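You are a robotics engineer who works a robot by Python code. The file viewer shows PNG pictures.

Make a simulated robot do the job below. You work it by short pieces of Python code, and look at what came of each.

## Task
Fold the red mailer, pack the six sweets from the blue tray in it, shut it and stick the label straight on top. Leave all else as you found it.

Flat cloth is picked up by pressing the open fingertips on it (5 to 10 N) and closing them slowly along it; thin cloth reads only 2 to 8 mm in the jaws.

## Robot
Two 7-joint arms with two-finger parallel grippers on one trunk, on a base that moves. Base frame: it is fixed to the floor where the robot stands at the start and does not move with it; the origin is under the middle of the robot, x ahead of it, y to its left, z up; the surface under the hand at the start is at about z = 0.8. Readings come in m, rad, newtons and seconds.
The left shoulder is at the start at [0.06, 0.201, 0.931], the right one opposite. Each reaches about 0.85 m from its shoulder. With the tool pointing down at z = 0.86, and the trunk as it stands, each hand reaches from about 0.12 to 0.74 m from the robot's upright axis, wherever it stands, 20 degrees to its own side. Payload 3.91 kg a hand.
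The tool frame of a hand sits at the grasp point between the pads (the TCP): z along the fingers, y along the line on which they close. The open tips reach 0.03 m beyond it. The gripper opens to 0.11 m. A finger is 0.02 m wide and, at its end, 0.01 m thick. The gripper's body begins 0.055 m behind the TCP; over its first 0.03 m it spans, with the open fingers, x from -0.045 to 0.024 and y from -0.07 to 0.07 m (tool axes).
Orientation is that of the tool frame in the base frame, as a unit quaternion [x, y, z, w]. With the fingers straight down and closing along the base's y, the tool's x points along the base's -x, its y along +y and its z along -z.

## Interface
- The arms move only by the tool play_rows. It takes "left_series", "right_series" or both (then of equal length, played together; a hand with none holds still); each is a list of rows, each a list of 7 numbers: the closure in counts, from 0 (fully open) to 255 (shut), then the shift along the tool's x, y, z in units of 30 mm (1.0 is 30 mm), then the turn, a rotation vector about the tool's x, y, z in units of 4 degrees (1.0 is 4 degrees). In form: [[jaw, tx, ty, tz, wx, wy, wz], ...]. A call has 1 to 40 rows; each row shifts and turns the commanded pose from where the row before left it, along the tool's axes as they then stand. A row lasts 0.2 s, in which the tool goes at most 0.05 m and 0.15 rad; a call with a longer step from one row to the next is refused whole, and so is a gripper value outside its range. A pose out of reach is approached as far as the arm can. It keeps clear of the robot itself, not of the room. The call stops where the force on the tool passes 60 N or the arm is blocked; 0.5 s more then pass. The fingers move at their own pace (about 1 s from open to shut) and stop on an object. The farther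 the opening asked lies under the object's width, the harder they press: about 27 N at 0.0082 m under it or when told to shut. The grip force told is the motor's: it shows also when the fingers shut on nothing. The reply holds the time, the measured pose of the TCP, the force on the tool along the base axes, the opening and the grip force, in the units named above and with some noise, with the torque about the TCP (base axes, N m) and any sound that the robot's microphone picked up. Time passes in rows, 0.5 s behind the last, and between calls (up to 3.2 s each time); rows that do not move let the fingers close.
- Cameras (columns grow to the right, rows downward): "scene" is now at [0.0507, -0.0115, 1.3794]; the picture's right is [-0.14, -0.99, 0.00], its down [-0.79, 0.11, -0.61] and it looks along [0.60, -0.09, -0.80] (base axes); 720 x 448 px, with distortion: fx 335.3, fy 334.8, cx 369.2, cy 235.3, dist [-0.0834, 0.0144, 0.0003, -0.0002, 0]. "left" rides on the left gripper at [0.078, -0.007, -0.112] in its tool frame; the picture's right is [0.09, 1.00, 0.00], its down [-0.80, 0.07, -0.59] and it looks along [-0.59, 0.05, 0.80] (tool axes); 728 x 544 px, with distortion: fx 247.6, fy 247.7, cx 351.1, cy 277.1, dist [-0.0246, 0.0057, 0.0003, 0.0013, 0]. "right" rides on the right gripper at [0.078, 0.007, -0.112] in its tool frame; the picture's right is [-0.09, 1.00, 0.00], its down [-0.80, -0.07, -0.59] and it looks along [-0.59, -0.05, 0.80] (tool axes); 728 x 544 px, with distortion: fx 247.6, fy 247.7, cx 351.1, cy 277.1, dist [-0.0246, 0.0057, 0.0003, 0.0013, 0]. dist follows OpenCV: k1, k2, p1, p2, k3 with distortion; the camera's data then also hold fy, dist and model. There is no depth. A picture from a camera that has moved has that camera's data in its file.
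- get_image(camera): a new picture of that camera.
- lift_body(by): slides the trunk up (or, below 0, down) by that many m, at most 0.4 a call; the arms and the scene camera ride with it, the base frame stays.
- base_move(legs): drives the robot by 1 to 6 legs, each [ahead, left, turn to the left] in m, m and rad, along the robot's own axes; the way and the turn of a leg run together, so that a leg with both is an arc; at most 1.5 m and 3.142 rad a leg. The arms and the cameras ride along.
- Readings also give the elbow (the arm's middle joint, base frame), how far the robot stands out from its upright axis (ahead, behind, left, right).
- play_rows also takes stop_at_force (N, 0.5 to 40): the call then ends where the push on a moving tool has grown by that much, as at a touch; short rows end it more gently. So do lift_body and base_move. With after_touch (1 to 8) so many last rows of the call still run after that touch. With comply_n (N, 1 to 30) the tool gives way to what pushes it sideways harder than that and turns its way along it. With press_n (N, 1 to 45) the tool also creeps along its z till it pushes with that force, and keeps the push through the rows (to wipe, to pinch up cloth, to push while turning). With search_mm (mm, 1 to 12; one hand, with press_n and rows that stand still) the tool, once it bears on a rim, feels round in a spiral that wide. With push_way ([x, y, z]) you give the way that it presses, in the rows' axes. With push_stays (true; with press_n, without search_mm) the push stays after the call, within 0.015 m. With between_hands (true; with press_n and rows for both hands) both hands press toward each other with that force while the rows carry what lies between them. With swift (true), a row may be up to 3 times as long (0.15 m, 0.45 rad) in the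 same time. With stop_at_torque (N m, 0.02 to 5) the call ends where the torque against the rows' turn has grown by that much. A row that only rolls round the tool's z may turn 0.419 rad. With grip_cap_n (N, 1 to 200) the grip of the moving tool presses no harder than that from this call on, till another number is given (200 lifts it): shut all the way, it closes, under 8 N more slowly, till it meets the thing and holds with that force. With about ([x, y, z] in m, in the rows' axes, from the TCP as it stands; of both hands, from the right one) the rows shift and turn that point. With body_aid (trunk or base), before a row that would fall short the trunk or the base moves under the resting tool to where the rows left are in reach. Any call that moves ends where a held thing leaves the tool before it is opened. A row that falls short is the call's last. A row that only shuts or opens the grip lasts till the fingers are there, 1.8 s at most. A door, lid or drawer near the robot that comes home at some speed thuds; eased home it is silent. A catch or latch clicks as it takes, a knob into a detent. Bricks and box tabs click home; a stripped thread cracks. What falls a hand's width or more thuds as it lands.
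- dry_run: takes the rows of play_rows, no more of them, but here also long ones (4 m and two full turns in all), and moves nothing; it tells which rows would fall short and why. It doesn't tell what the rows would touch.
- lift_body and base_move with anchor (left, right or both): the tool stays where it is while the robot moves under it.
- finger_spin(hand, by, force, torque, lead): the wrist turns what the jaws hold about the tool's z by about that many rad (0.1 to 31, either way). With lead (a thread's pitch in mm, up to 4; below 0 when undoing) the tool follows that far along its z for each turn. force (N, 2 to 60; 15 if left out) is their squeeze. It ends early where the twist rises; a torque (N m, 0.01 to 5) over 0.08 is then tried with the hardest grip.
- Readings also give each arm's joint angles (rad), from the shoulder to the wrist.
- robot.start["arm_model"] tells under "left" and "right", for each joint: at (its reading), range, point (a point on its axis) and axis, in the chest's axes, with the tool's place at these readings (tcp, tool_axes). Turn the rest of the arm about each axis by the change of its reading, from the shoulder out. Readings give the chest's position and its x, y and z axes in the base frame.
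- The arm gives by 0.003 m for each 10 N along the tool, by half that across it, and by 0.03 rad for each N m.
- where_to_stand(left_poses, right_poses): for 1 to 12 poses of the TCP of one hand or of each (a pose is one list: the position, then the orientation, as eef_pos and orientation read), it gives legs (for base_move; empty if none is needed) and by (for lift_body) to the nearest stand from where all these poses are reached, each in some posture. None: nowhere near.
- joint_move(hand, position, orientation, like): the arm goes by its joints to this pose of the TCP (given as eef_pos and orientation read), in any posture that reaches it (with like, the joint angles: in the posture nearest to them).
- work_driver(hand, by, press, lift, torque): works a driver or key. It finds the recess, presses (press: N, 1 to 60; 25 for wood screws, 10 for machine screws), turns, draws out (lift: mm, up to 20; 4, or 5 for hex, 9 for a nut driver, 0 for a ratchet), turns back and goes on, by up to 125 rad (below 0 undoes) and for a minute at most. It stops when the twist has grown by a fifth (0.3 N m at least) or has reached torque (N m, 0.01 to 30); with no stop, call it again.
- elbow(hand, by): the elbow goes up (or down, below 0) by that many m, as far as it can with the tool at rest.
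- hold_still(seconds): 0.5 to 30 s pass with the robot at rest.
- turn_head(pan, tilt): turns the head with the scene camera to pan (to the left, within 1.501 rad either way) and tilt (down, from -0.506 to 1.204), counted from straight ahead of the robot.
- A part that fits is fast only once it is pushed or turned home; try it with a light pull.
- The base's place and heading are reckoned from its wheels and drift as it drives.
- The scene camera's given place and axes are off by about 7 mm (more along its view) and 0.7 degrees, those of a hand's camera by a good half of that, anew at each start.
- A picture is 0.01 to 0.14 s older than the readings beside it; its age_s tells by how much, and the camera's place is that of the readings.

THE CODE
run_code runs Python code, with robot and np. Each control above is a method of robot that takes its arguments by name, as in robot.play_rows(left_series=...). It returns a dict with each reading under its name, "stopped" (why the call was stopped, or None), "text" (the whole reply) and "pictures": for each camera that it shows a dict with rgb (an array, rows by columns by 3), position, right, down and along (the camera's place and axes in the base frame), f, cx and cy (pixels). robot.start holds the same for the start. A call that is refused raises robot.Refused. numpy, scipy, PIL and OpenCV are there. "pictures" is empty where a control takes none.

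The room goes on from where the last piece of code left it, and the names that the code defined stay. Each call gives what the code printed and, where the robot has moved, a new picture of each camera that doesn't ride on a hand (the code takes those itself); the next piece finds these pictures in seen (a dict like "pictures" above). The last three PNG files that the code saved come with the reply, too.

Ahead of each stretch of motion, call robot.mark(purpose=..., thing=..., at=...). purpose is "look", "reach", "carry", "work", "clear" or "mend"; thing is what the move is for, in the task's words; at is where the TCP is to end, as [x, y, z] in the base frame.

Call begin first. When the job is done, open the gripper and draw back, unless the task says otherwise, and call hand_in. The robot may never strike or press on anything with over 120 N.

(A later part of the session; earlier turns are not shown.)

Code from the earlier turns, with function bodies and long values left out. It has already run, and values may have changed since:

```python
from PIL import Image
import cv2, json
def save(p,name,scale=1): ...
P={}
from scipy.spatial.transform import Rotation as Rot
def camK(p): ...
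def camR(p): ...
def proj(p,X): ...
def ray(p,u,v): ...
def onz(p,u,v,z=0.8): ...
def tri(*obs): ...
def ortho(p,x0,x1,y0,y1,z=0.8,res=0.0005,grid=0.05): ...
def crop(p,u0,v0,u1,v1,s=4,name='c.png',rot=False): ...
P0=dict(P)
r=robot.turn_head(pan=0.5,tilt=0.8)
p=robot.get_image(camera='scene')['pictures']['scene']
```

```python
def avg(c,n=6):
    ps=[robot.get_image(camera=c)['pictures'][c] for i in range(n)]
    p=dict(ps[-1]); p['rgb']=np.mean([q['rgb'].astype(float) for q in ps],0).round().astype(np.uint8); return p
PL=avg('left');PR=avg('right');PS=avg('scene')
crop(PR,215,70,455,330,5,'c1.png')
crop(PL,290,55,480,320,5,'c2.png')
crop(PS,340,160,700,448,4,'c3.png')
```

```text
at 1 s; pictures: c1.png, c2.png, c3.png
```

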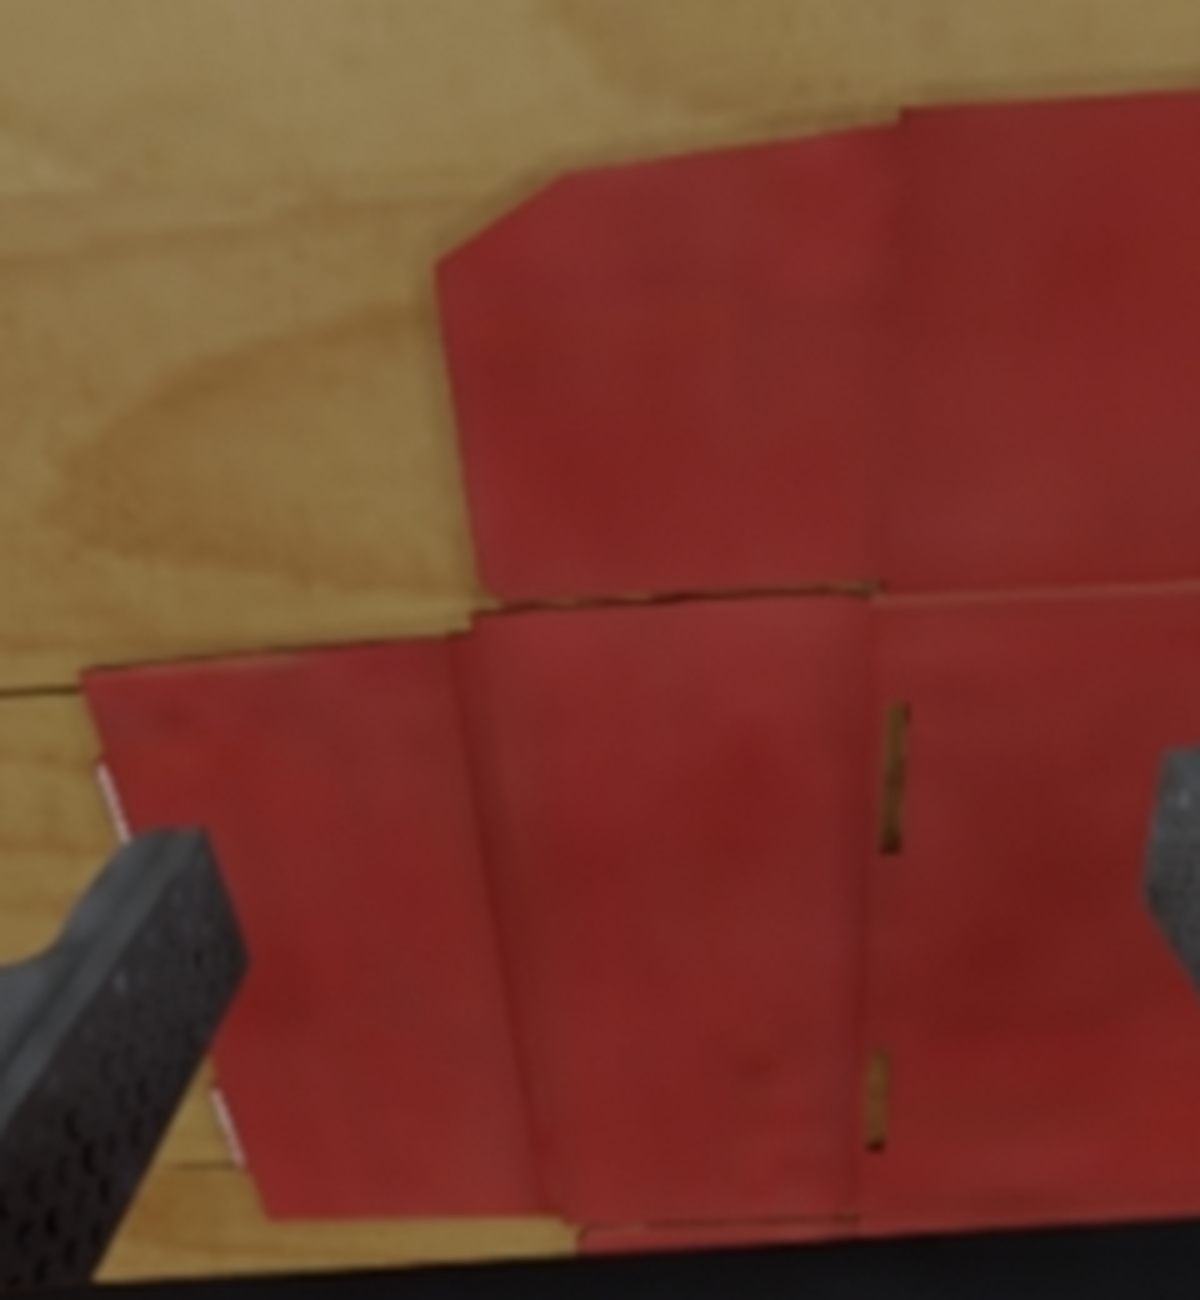

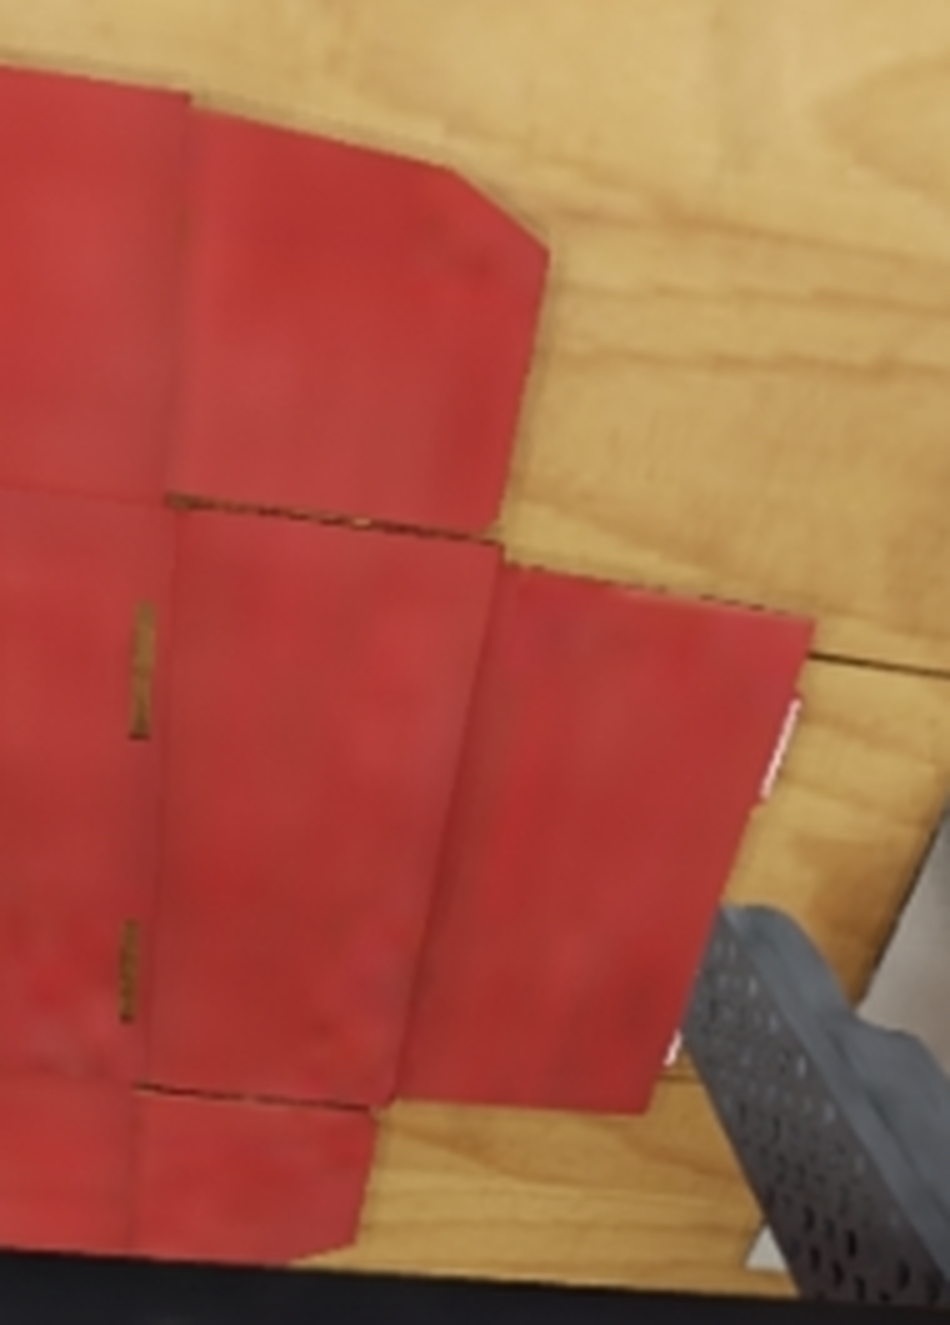

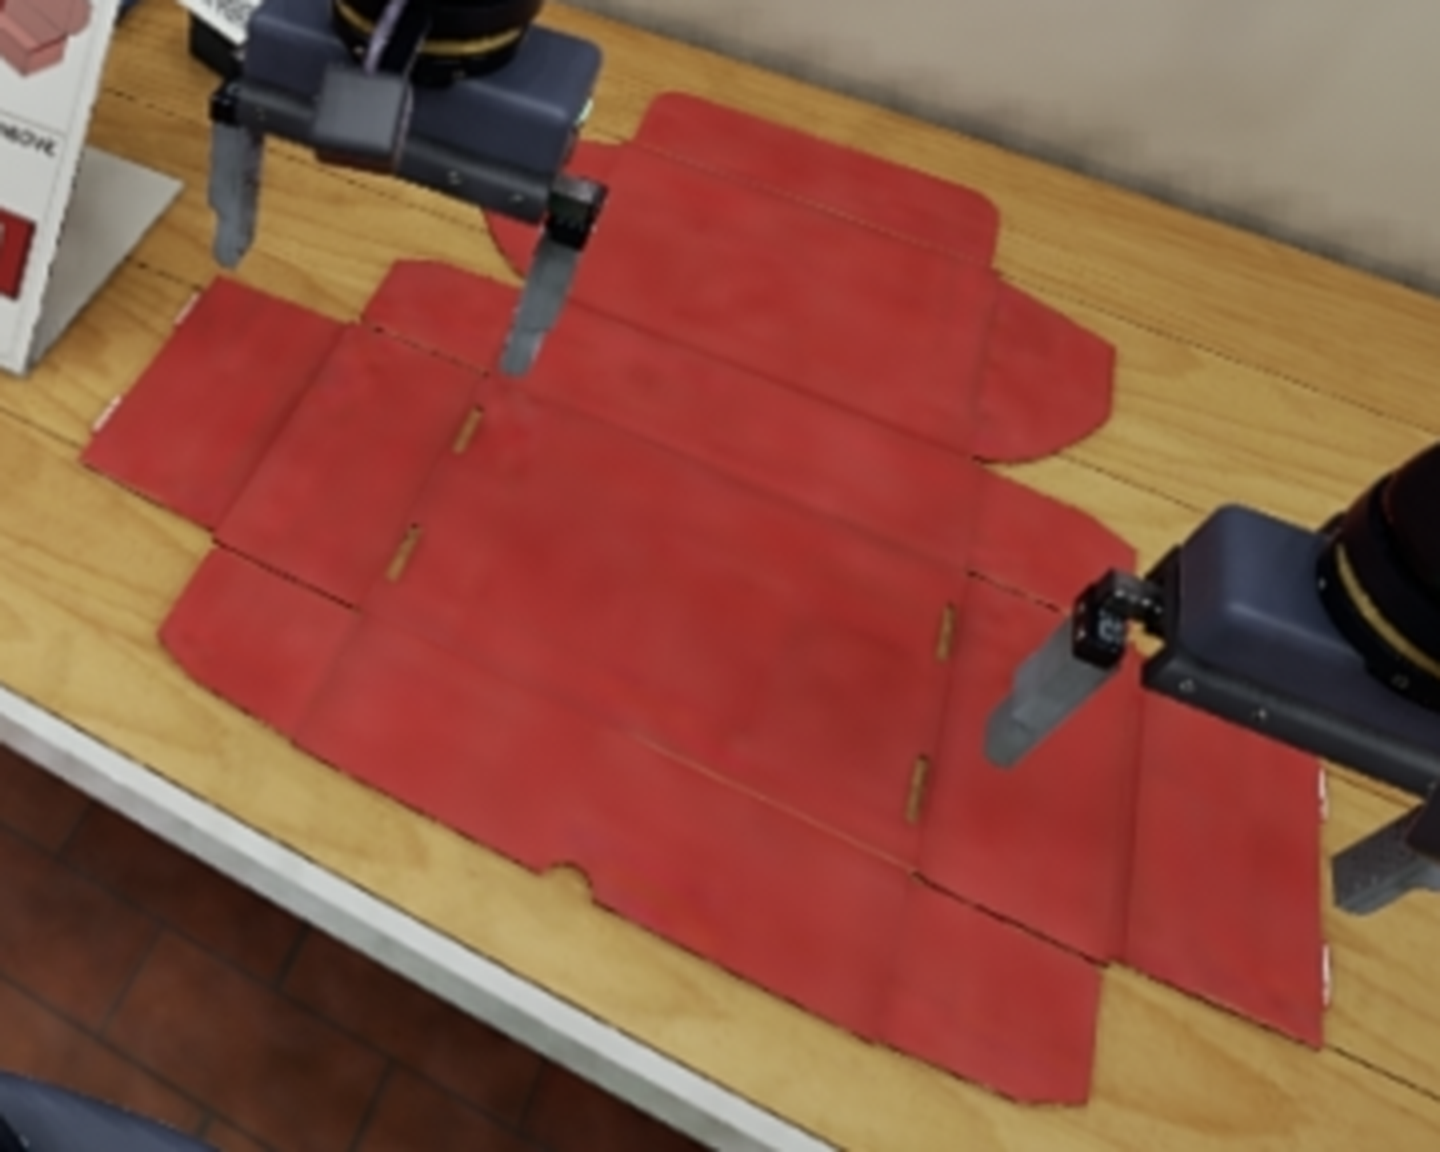

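```python
from scipy.optimize import least_squares
def o2px(p,c,r,x1=0.85,y1=0.35,res=0.0006,z=0.8):
    return proj(p,[x1-r*res,y1-c*res,z])[0]
F={'left':dict(LF1=(445,482),LF0=(443,541),LN1=(440,635),LN0=(438,694),RF1=(873,495),RF0=(871,554),RN1=(867,649),RN0=(865,709),notch=(644,858),fwl=(425,867),fwr=(865,882),fel1=(291,834),fel2=(333,854),lif=(158,447),lin=(150,713),rif=(1169,476),bel=(309,335)),
'right':dict(LF1=(417,471),LF0=(415,534),LN1=(411,631),LN0=(409,693),RF1=(858,487),RF0=(856,548),RN1=(852,646),RN0=(850,708),notch=(625,862),fwr=(851,887),fwl=(397,872),fer1=(995,861),fer2=(952,881),lif=(117,433),rif=(1160,468),rin=(1151,749),bel=(274,320)),
'scene':dict(LF1=(421,447),LF0=(418,508),LN1=(415,606),LN0=(413,668),RF1=(858,463),RF0=(855,523),RN1=(852,621),RN0=(850,684),notch=(625,836),fwl=(400,848),fwr=(853,863),fel1=(262,812),fel2=(302,834),lif=(123,407),lin=(115,687),rin=(1147,724),fer1=(992,835),fer2=(955,855),bel=(277,297))}
names=sorted({k for c in F for k in F[c]}); cams=list(F)
OB={c:{k:o2px(P0[c],*v) for k,v in F[c].items()} for c in F}
def pert(p,d):
    q=dict(p); R=camR(p); R2=Rot.from_rotvec(d[3:]).as_matrix()@R
    q['position']=p['position']+R.T@d[:3]; q['right'],q['down'],q['along']=R2; return q
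def res(v):
    out=[];X=dict(zip(names,v[19:].reshape(-1,3)))
    for i,c in enumerate(cams):
        d=v[6*i:6*i+6];q=pert(P0[c],d);s=1 if c=='scene' else .55
        out+=list(d[:3]/(0.004*s))+list(d[3:]/(0.007*s))
        for k,u in OB[c].items(): out+=list((proj(q,X[k])[0]-u)/0.4)
    for k in names:
        if k[0] in 'LR': out.append((X[k][2]-v[18])/0.0002)
    return out
v0=np.r_[np.zeros(18),0.81,np.concatenate([onz(P0[c],*OB[c][k],0.81) for k in names for c in [[c for c in cams if k in F[c]][0]]])]
s=least_squares(res,v0,x_scale=0.001)
print(s.cost,s.x[18]);print(s.x[:18].reshape(3,6).round(4))
for k,X in zip(names,s.x[19:].reshape(-1,3)): print(k,X.round(4))
CAL={c:s.x[6*i:6*i+6] for i,c in enumerate(cams)}
Image.fromarray(ortho(pert(PS,CAL['scene']),0.25,1.05,-0.42,0.48,z=s.x[18],res=0.0007)).save('o.png')
```

```text
23.081633387020094 0.8082831050543939
[[ 0.0022  0.0023 -0.0052  0.0001 -0.0017 -0.0025]
 [-0.0009 -0.0003  0.0031 -0.0003  0.0011  0.0002]
 [ 0.0034  0.0056  0.0078  0.006  -0.0074  0.0015]]
LF0 [0.5224 0.0871 0.8083]
LF1 [0.558  0.0856 0.8083]
LN0 [0.431  0.0904 0.8083]
LN1 [0.4664 0.0891 0.8083]
RF0 [ 0.5141 -0.1664  0.8083]
RF1 [ 0.5491 -0.1677  0.8083]
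RN0 [ 0.4221 -0.163   0.8083]
RN1 [ 0.4577 -0.1642  0.8083]
bel [0.6445 0.1672 0.8085]
fel1 [0.3481 0.178  0.8079]
fel2 [0.3361 0.1536 0.8076]
fer1 [ 0.3342 -0.2461  0.8085]
fer2 [ 0.3225 -0.2216  0.8108]
fwl [0.3281 0.0983 0.8075]
fwr [ 0.3192 -0.1636  0.8075]
lif [0.5792 0.2566 0.8088]
lin [0.4205 0.2624 0.8073]
notch [ 0.3338 -0.0326  0.8069]
rif [ 0.5587 -0.3405  0.8099]
rin [ 0.3981 -0.3353  0.8097]
at 1 s; pictures: o.png
```

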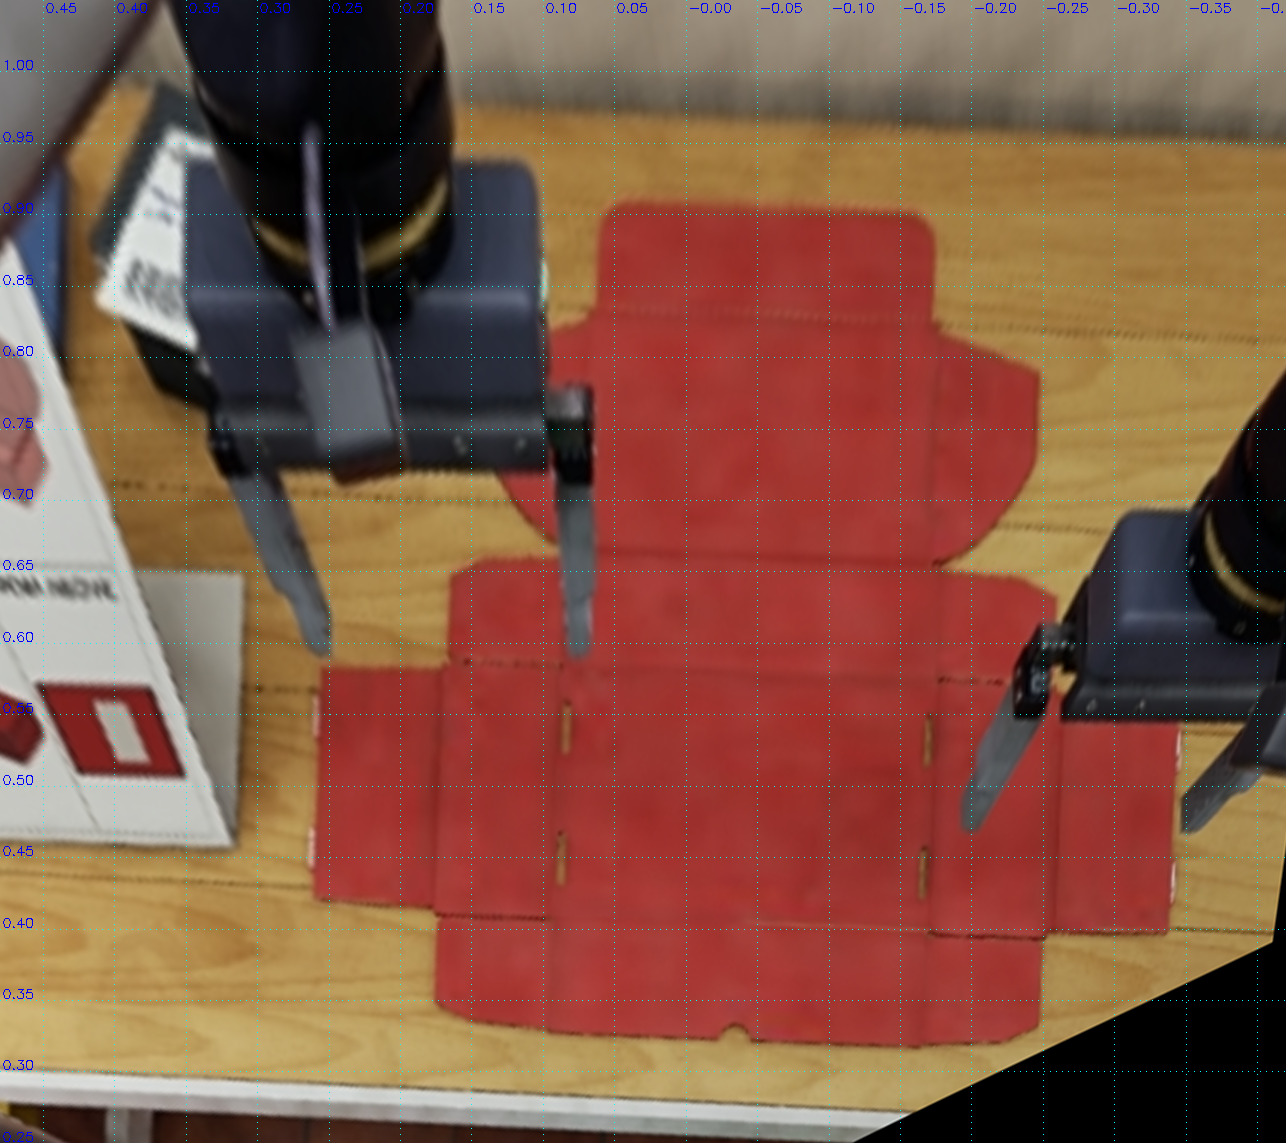

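```python
from scipy.spatial.transform import Slerp
from scipy.interpolate import PchipInterpolator
D=np.radians
def Rx(a): return Rot.from_rotvec([D(a),0,0]).as_matrix()
def Ry(a): return Rot.from_rotvec([0,D(a),0]).as_matrix()
def Rz(a): return Rot.from_rotvec([0,0,D(a)]).as_matrix()
R0=np.diag([-1.,1,-1])
BOX=dict(c=np.array([0.4901,-0.0386,0.808]),yaw=-2.0)
def RB(): return Rz(BOX['yaw'])
def B(u,v,h=0): return BOX['c']+RB()@np.array([u,v,h])
def toB(X): return (np.array(X)-BOX['c'])@RB()
S=dict(r)   # last readings
JAW={'left':0,'right':0}
def jaw(g): return float(np.clip(255*(1-g/0.11),0,255))
def pose(h): return np.array(S[h+'_eef_pos'],float),Rot.from_quat(S[h+'_orientation']).as_matrix()
def upd(r,show=True):
    S.update({k:v for k,v in r.items() if k!='pictures'})
    if show:
        print('t',r.get('t'),'stopped:',r.get('stopped'))
        for h in ['left','right']:
            p,R=pose(h)
            print(' ',h,'p',p.round(4),'box',toB(p).round(4),'z',(RB().T@R[:,2]).round(3),'y',(RB().T@R[:,1]).round(3),'F',S[h+'_contact_force'],'T',S[h+'_wrist_torque'],'gap',S[h+'_finger_gap'],S[h+'_grip_force'])
        known=('t:','left_','right_','trunk travel','robot x','stands out','chest','head pan')
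        for l in r['text'].split('\n'):
            if not l.startswith(known): print('  >>',l)
    return r
def rows_from(start,poses):
    p,R=start;out=[]
    for q,Q,j in poses:
        t=R.T@(q-p)/0.03; w=Rot.from_matrix(R.T@Q).as_rotvec()/D(4)
        out.append([float(j)]+[float(x) for x in t]+[float(x) for x in w]); p,R=q,Q
    return out
def path(start,wps,j0,step=0.04,ang=0.125,n=None,ease=True):
    """smooth path through waypoints (p,R,jaw); returns poses"""
    ps=[start[0]]+[w[0] for w in wps];Rs=[start[1]]+[w[1] for w in wps];js=[j0]+[w[2] for w in wps]
    d=[max(np.linalg.norm(ps[i+1]-ps[i])/step,Rot.from_matrix(Rs[i].T@Rs[i+1]).magnitude()/ang,1e-3) for i in range(len(wps))]
    s=np.r_[0,np.cumsum(d)]
    f=PchipInterpolator(s,np.array(ps)); sl=Slerp(s,Rot.from_matrix(np.array(Rs)))
    m=n or int(np.ceil(s[-1]))+(2 if ease else 0)
    while True:
        w=np.ones(m)
        if ease and m>=4: w[0]=w[-1]=0.35; w[1]=w[-2]=0.75
        ts=np.minimum(np.cumsum(w)/w.sum()*s[-1],s[-1])
        out=[(f(t),sl(t).as_matrix(),np.interp(t,s,js)) for t in ts]
        rr=np.array(rows_from(start,out))
        if n or (np.linalg.norm(rr[:,1:4],axis=1).max()*0.03<0.049 and np.linalg.norm(rr[:,4:],axis=1).max()*D(4)<0.148): return out
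        m+=1
def plan(left=None,right=None,**k):
    W={h:w for h,w in (('left',left),('right',right)) if w}
    o={h:path(pose(h),w,JAW[h],**k) for h,w in W.items()}
    n=max(len(x) for x in o.values()); k2=dict(k);k2['n']=n
    return {h:(o[h] if len(o[h])==n else path(pose(h),W[h],JAW[h],**k2)) for h in W}
def series(o): return {h+'_series':rows_from(pose(h),o[h]) for h in o}
def dry(o): 
    r=robot.dry_run(**series(o)); print(r['text']); return r
def play(o,show=True,**k):
    se=series(o); n=len(next(iter(se.values())))
    for i in range(0,n,40):
        r=robot.play_rows(**{a:b[i:i+40] for a,b in se.items()},**k)
        if r.get('stopped'): break
    for h in o: JAW[h]=o[h][-1][2]
    return upd(r,show)
def at(X,R,pt): return np.array(X)-R@np.array(pt)   # TCP so that tool point pt is at X
def pic(c,n=1): return avg(c,n)
RLh=RB()@Rx(-15)@Rz(-90)@R0
RRf=RB()@Ry(-2.5)@Rz(90)@R0
print(RLh[:,2],RRf[:,2],RRf[:,1])
pl=at(B(0.028,0.06,0.012),RLh,[0,0,0.03]); pr=at(B(-0.173,-0.045,0.012),RRf,[0,0.055,0.03])
o=plan(left=[(pl+[0,0.01,0.05],RLh,jaw(0.085)),(pl,RLh,jaw(0.085))],right=[(pr+[0,-0.01,0.04],RRf,0),(pr,RRf,0)])
print(len(o['left']));dry(o)
```

```text
[-0.00903265 -0.25866138 -0.96592583] [ 0.04359282 -0.00152229 -0.99904822] [-0.99843963  0.03486628 -0.04361939]
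17
every row is in reach
at 1 s; pictures: scene
```

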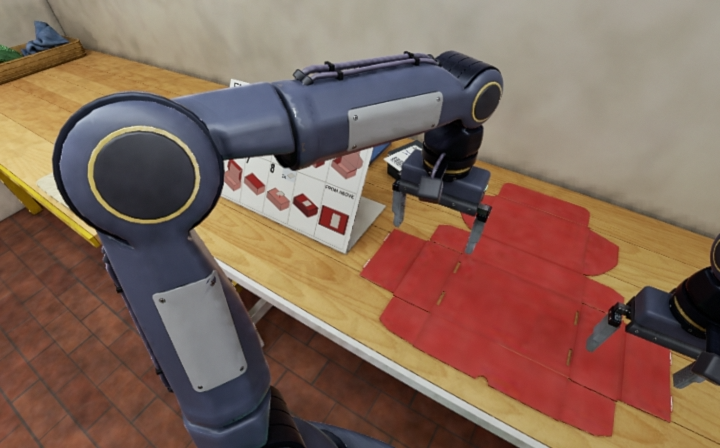

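```python
robot.mark(purpose='reach',thing='red mailer: base (left hand) and front wall edge (right hand)',at=list(pr))
play(o)
PL=pic('left',3);PR=pic('right',3);PS=pic('scene',3)
save(PL,'l.png',2);save(PR,'r.png',2);save(PS,'s.png',2)
```

```text
t 6.3 stopped: None
  left p [0.5189 0.0291 0.8493] box [0.0264 0.0687 0.0413] z [-0.001 -0.264 -0.965] y [ 1.    -0.001 -0.001] F [-1.0, 0.1, 0.3] T [0.0, 0.0, 0.02] gap 0.0851 0.0
  right p [ 0.3685 -0.0773  0.8517] box [-0.1202 -0.0429  0.0437] z [ 0.044  0.002 -0.999] y [-0.999  0.001 -0.044] F [-0.6, -0.8, 1.0] T [-0.01, -0.01, -0.03] gap 0.1099 0.0
  >> left joints allow a turn about the tool's z of: [2.269, -4.887]
  >> right joints allow a turn about the tool's z of: [5.061, -2.793]
at 6 s; pictures: scene, l.png, r.png, s.png
```

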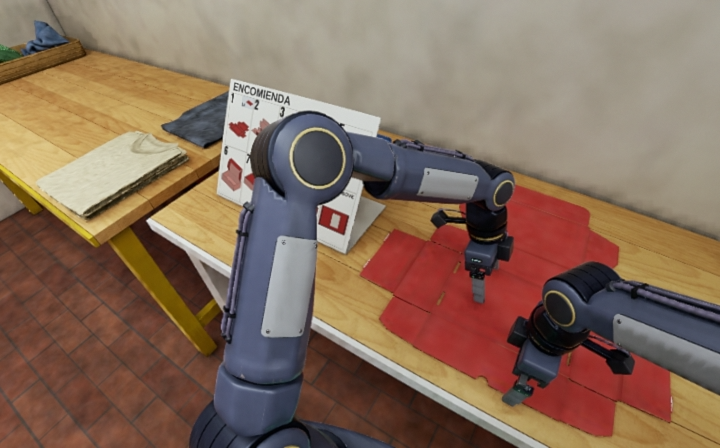

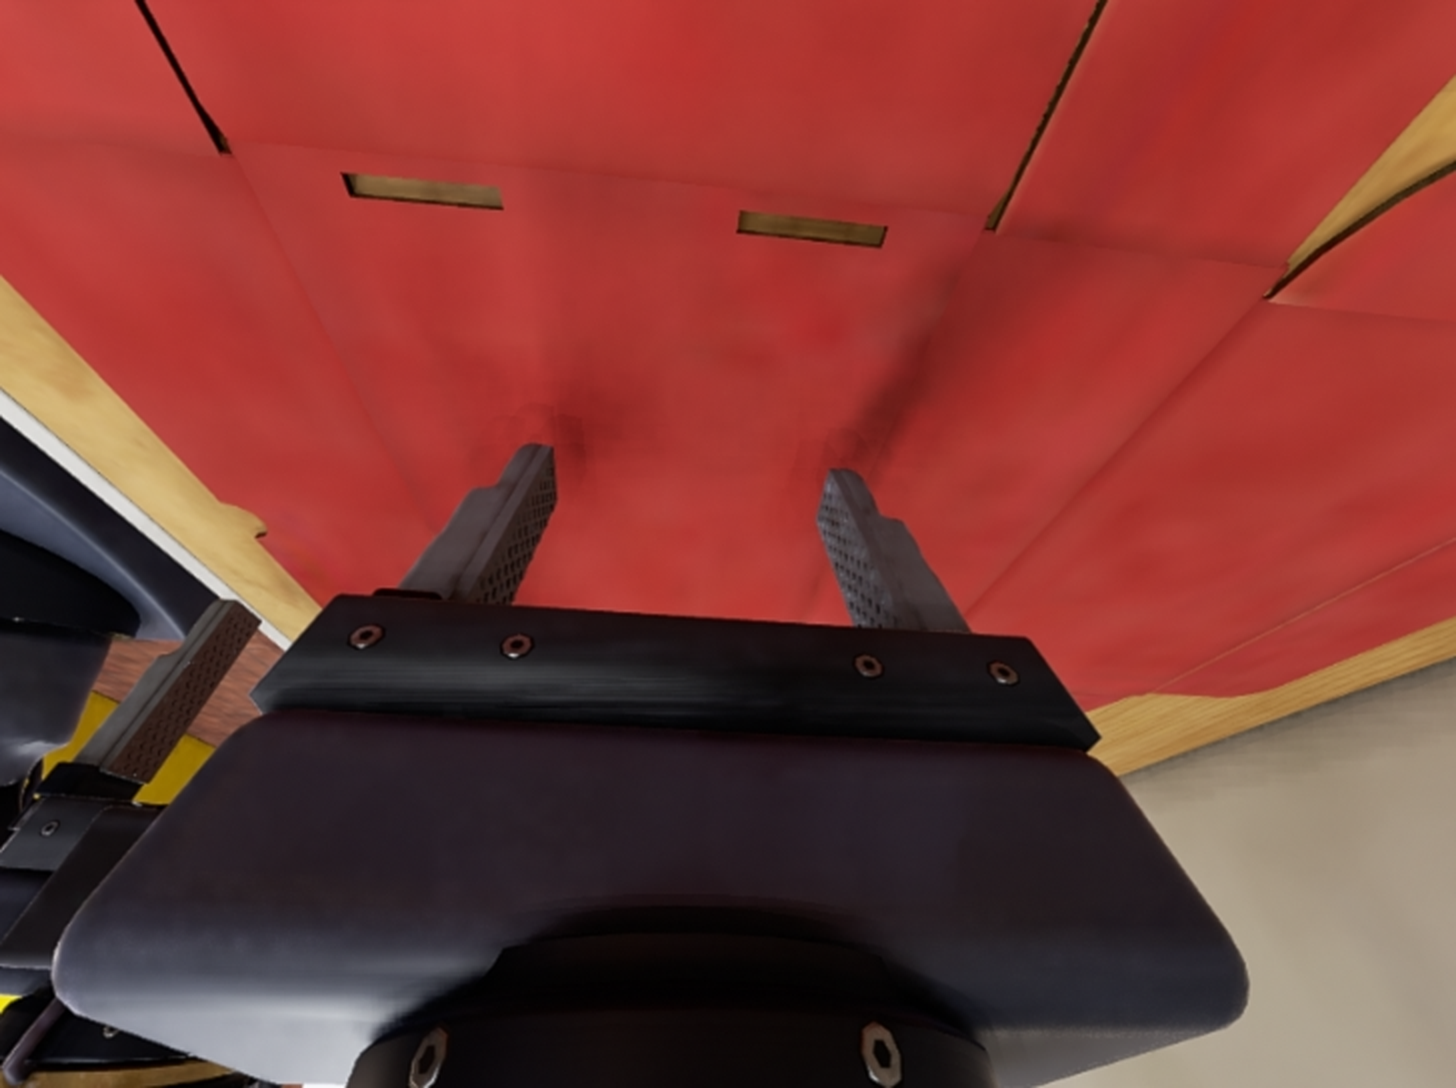

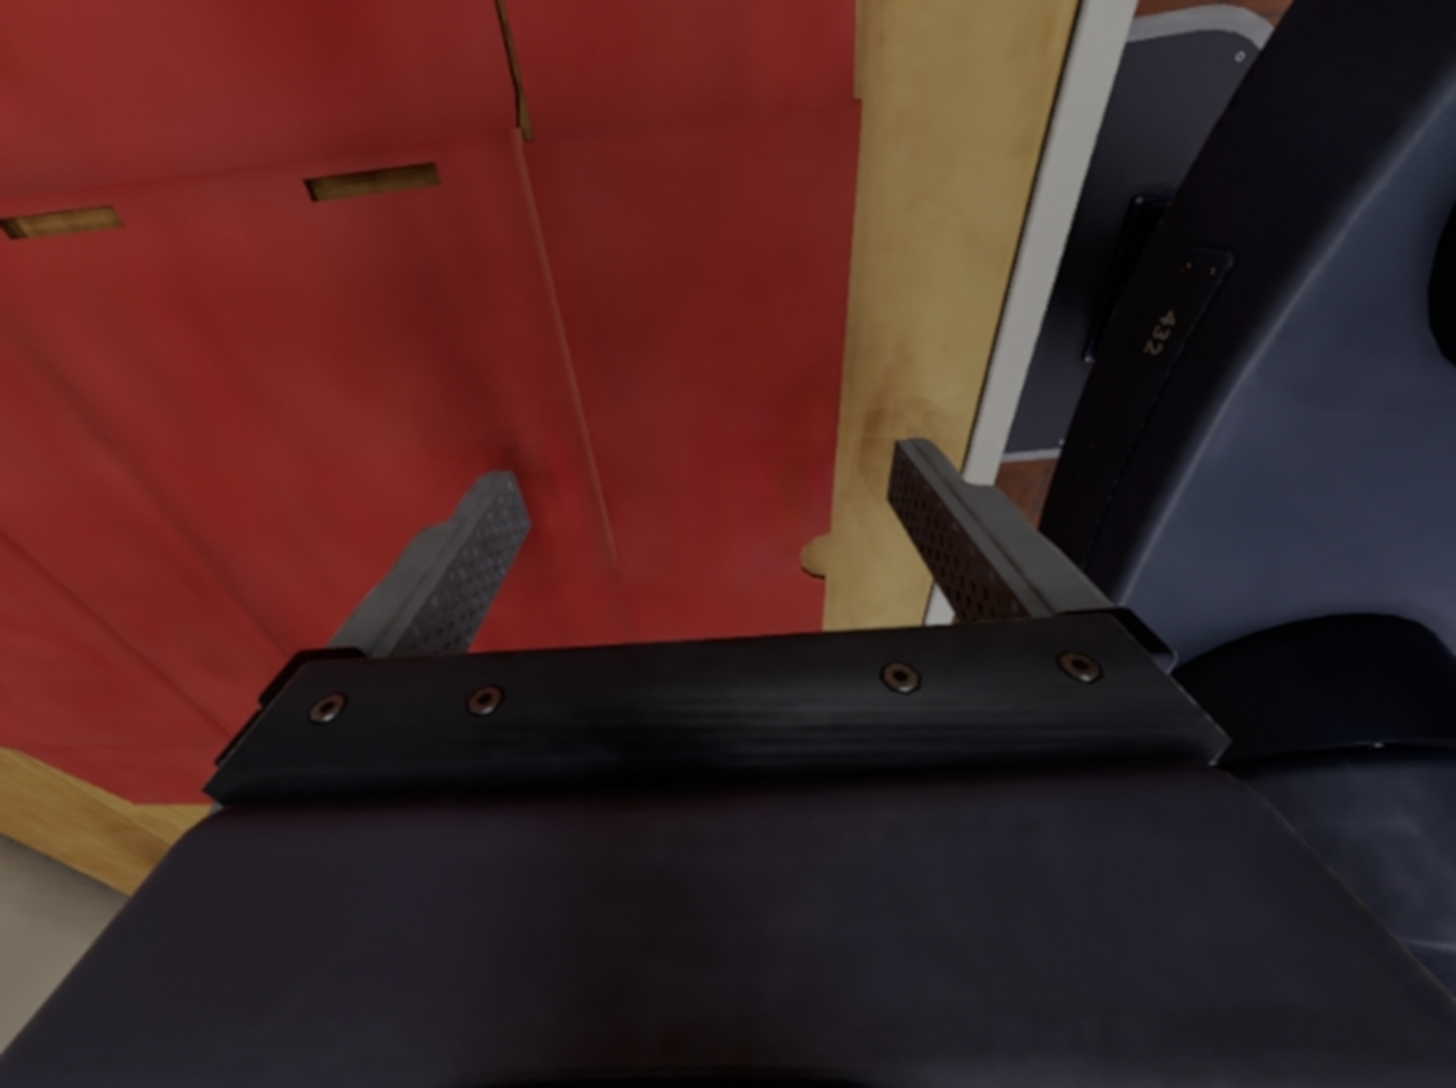

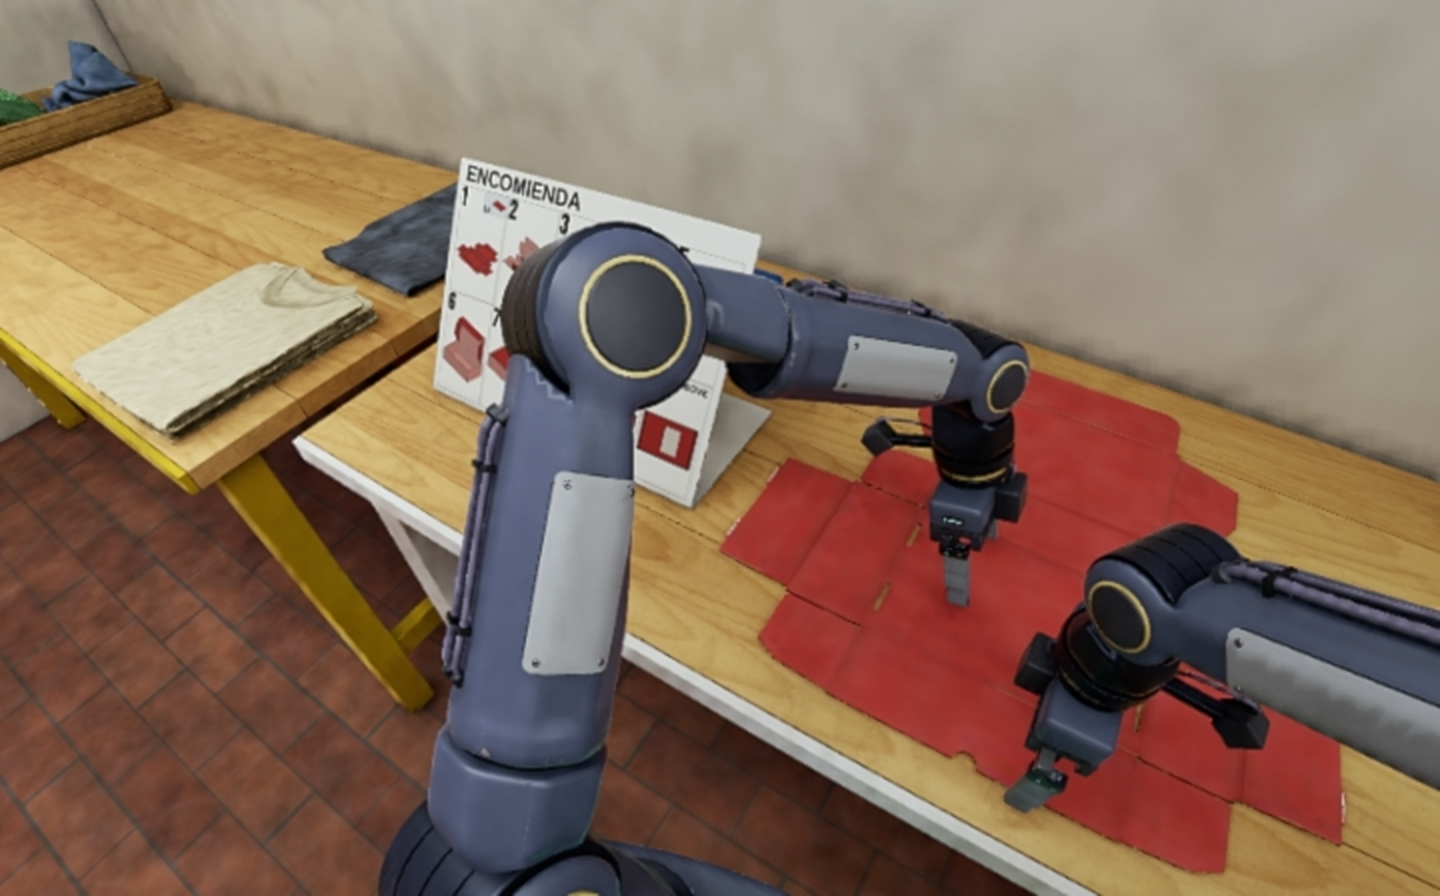

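```python
robot.mark(purpose='look',thing='red mailer',at=list(pose('right')[0]))
upd(robot.turn_head(pan=-0.03,tilt=0.9),False)
def line(h,d,n,R=None,j=None):
    p,Q=pose(h); j=JAW[h] if j is None else j; R=Q if R is None else R
    sl=Slerp([0,1],Rot.from_matrix(np.array([Q,R])))
    return [(p+np.array(d)*(i+1)/n,sl((i+1)/n).as_matrix(),j) for i in range(n)]
def tip(h,pt=(0,0,0.03)):
    p,R=pose(h); return toB(p+R@np.array(pt))
robot.mark(purpose='work',thing='hold the mailer base down',at=list(pose('left')[0]-[0,0,0.011]))
play({'left':line('left',[0,0,-0.014],7)},stop_at_force=3)
print(tip('left'))
Rl=pose('left')[1]
play({'left':line('left',[0,0,0],4)},press_n=14,push_stays=True,push_way=list(Rl.T@[0,0,-1.]))
print(tip('left'))
robot.mark(purpose='reach',thing='front wall edge of the mailer',at=list(pose('right')[0]-[0,0,0.012]))
p,R=pose('right')
o={'right':[(p+RB()@[0.001,0,-0.004],R,0),(p+RB()@[0.002,0,-0.007],R,0)]+[(p+RB()@[0.002,0,-0.007-0.001*i],R,0) for i in range(1,13)]}
play(o,stop_at_force=2.5)
print(tip('right',(0,0.055,0.03)),tip('right',(0,-0.055,0.03)))
PR=pic('right',4); crop(PR,380,170,520,310,8,'c1.png')
```

```text
t 9.3 stopped: None
  left p [0.5192 0.0295 0.8369] box [0.0267 0.0691 0.0289] z [-0.003 -0.262 -0.965] y [ 1.    -0.001 -0.002] F [0.0, 1.0, 0.4] T [-0.01, 0.01, 0.01] gap 0.0851 0.0
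  right p [ 0.3686 -0.0773  0.8517] box [-0.1201 -0.0429  0.0437] z [ 0.044  0.002 -0.999] y [-0.999  0.001 -0.044] F [0.8, 0.5, -0.4] T [-0.02, -0.02, 0.0] gap 0.1099 0.1
  >> left joints allow a turn about the tool's z of: [2.269, -4.887]
[ 2.66295363e-02  6.12045705e-02 -4.93499865e-05]
t 10.3 stopped: None
  left p [0.5188 0.0283 0.8347] box [0.0263 0.0679 0.0267] z [ 0.    -0.262 -0.965] y [ 1.    -0.002  0.001] F [-2.2, 1.2, 16.2] T [0.06, 0.08, 0.0] gap 0.0848 0.2
  right p [ 0.3683 -0.0773  0.8514] box [-0.1204 -0.0429  0.0434] z [ 0.042  0.001 -0.999] y [-0.999  0.    -0.042] F [0.0, -0.4, 0.8] T [-0.04, 0.0, 0.0] gap 0.1099 0.1
  >> left joints allow a turn about the tool's z of: [2.269, -4.887]
[ 0.02635028  0.05999822 -0.00225132]
t 13.6 stopped: None
  left p [0.5188 0.0282 0.8347] box [0.0264 0.0678 0.0267] z [-0.001 -0.261 -0.965] y [ 1.    -0.002 -0.001] F [-2.3, 0.8, 13.4] T [0.04, 0.07, 0.01] gap 0.0848 0.0
  right p [ 0.3707 -0.0779  0.8342] box [-0.118  -0.0434  0.0262] z [ 0.042  0.001 -0.999] y [-0.999  0.    -0.042] F [-0.3, -0.6, -0.5] T [0.0, 0.02, -0.01] gap 0.1099 0.1
  >> right joints allow a turn about the tool's z of: [5.061, -2.793]
[-0.17163325 -0.04339414 -0.00610665] [-0.06173233 -0.04344814 -0.0014393 ]
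at 14 s; pictures: scene, c1.png
```

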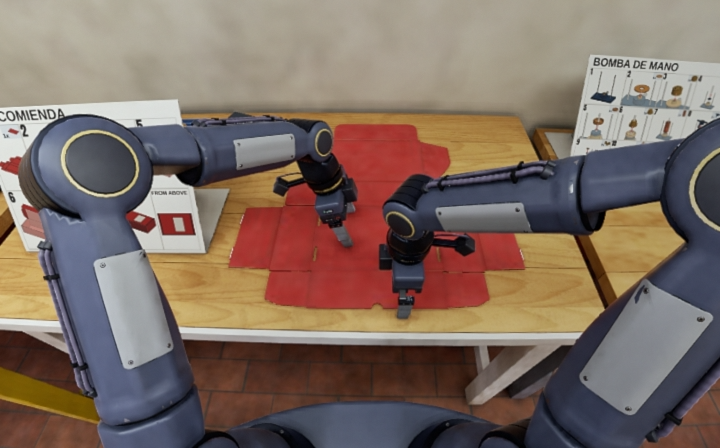

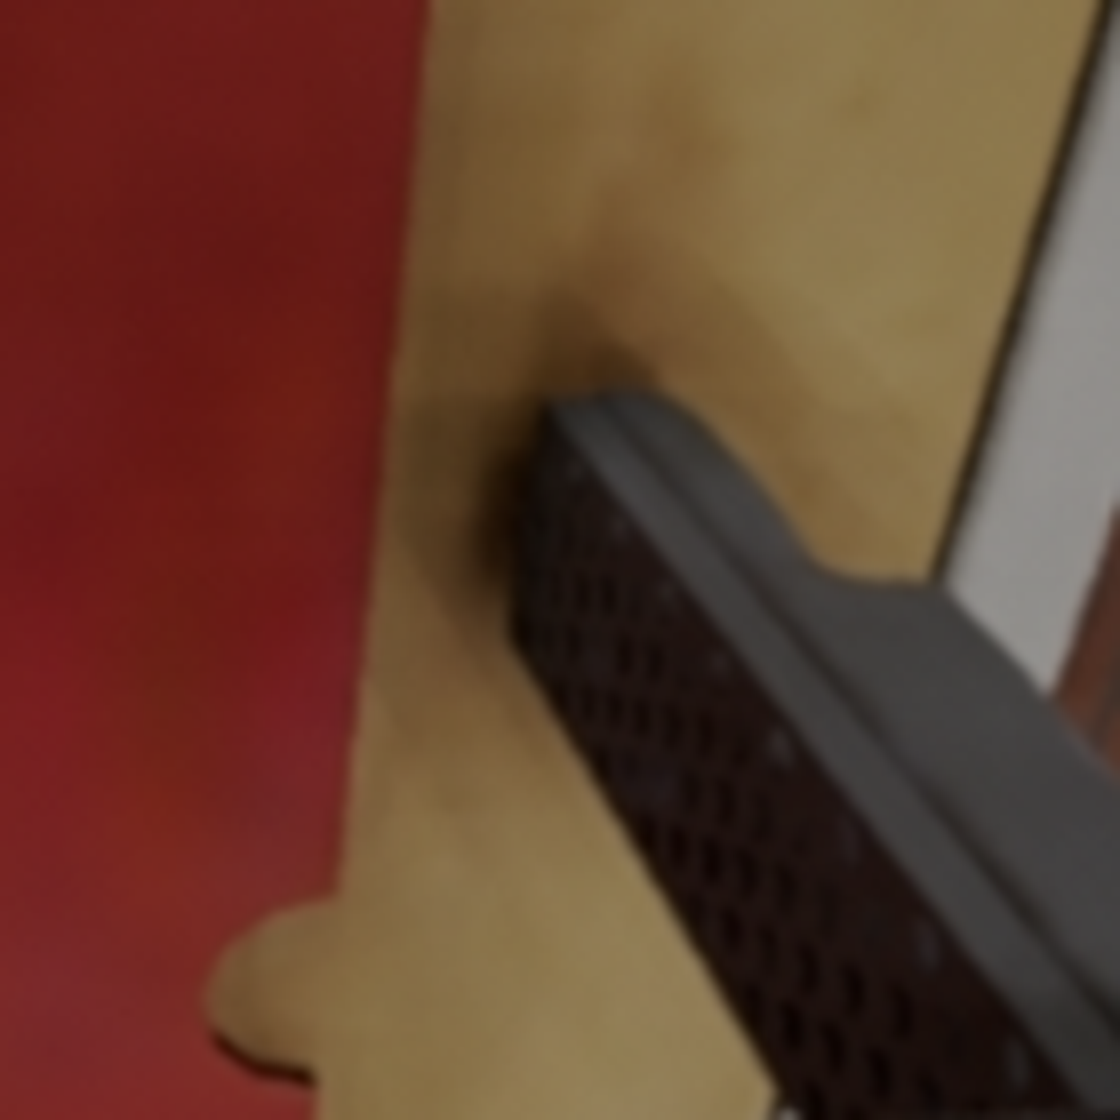

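```python
play({'right':line('right',[0,0,-0.005],10)},stop_at_force=2.0)
print(tip('right',(0,0.055,0.03)),tip('right',(0,-0.055,0.03)))
PR=pic('right',4); crop(PR,380,170,520,310,8,'c1.png')
```

```text
t 14.9 stopped: stopped in row 4 (right hand): the force on the tool changed by as much as was asked; the commanded pose now lies on the row's line, as far along as the tool got
  left p [0.5188 0.0282 0.8347] box [0.0264 0.0678 0.0267] z [-0.001 -0.261 -0.965] y [ 1.    -0.002 -0.001] F [-1.2, 0.9, 12.6] T [0.06, 0.06, -0.04] gap 0.0848 0.1
  right p [ 0.3713 -0.0786  0.8322] box [-0.1173 -0.0441  0.0242] z [ 0.041  0.002 -0.999] y [-0.999 -0.001 -0.041] F [1.0, -0.2, 0.9] T [0.0, 0.05, 0.01] gap 0.1098 0.1
  >> right joints allow a turn about the tool's z of: [5.061, -2.793]
  >> stopped in row 4 (right hand): the force on the tool changed by as much as was asked; the commanded pose now lies on the row's line, as far along as the tool got
[-0.17105656 -0.04410781 -0.00802784] [-0.06114894 -0.04400666 -0.00352166]
at 15 s; pictures: scene, c1.png
```

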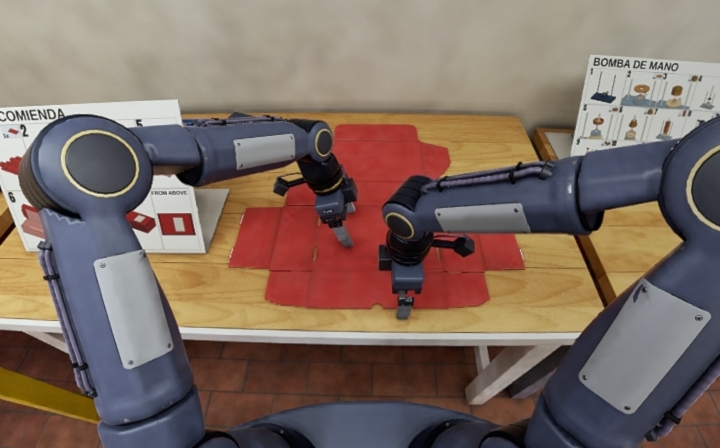

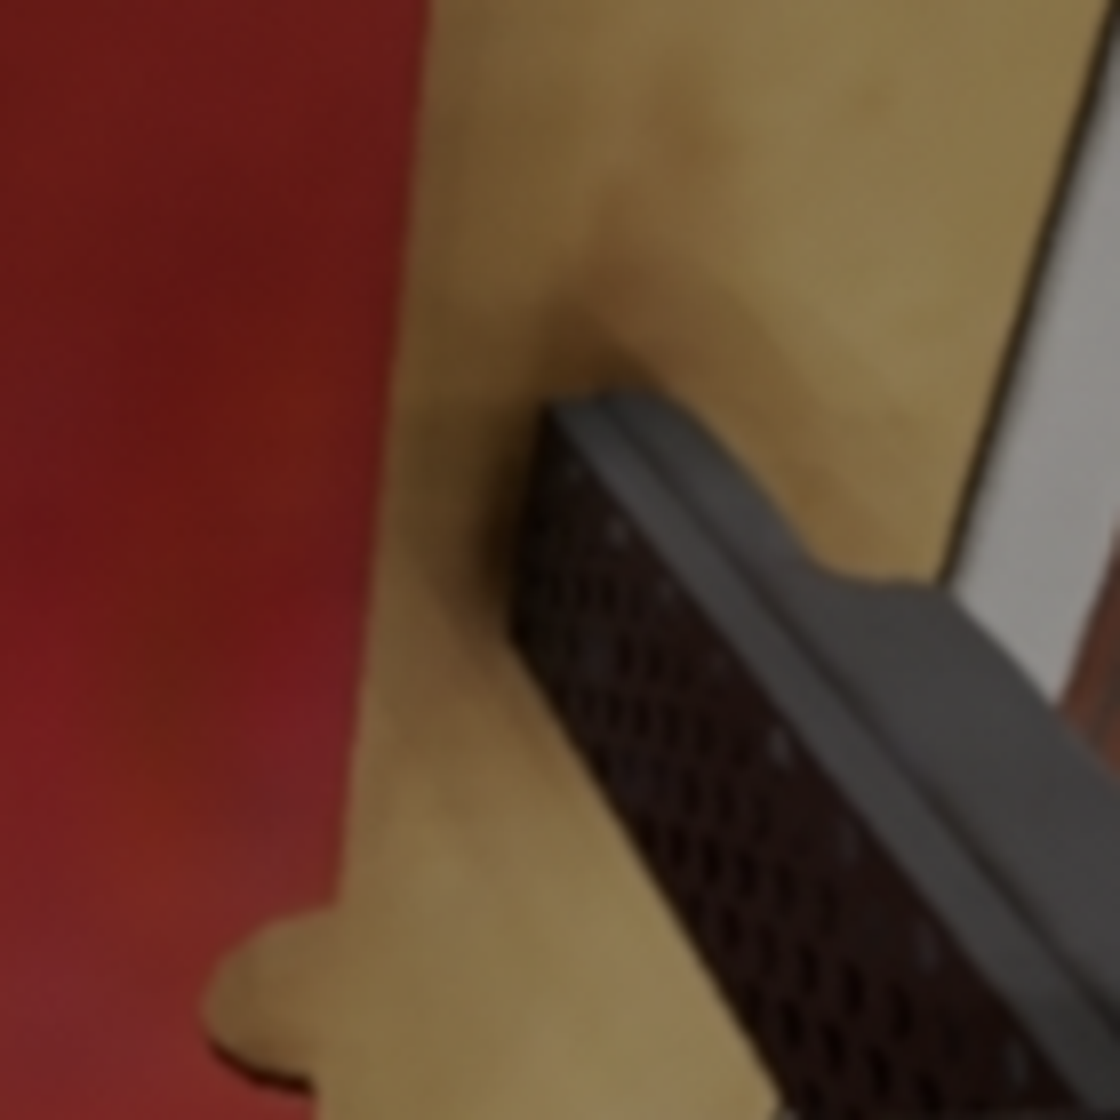

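```python
PLh=PL; PR=pic('right',4); PL=pic('left',4)
save(PR,'r.png',2); save(PL,'l.png',2)
POSE_L=pose('left');POSE_R=pose('right')
```

```text
at 15 s; pictures: r.png, l.png
```

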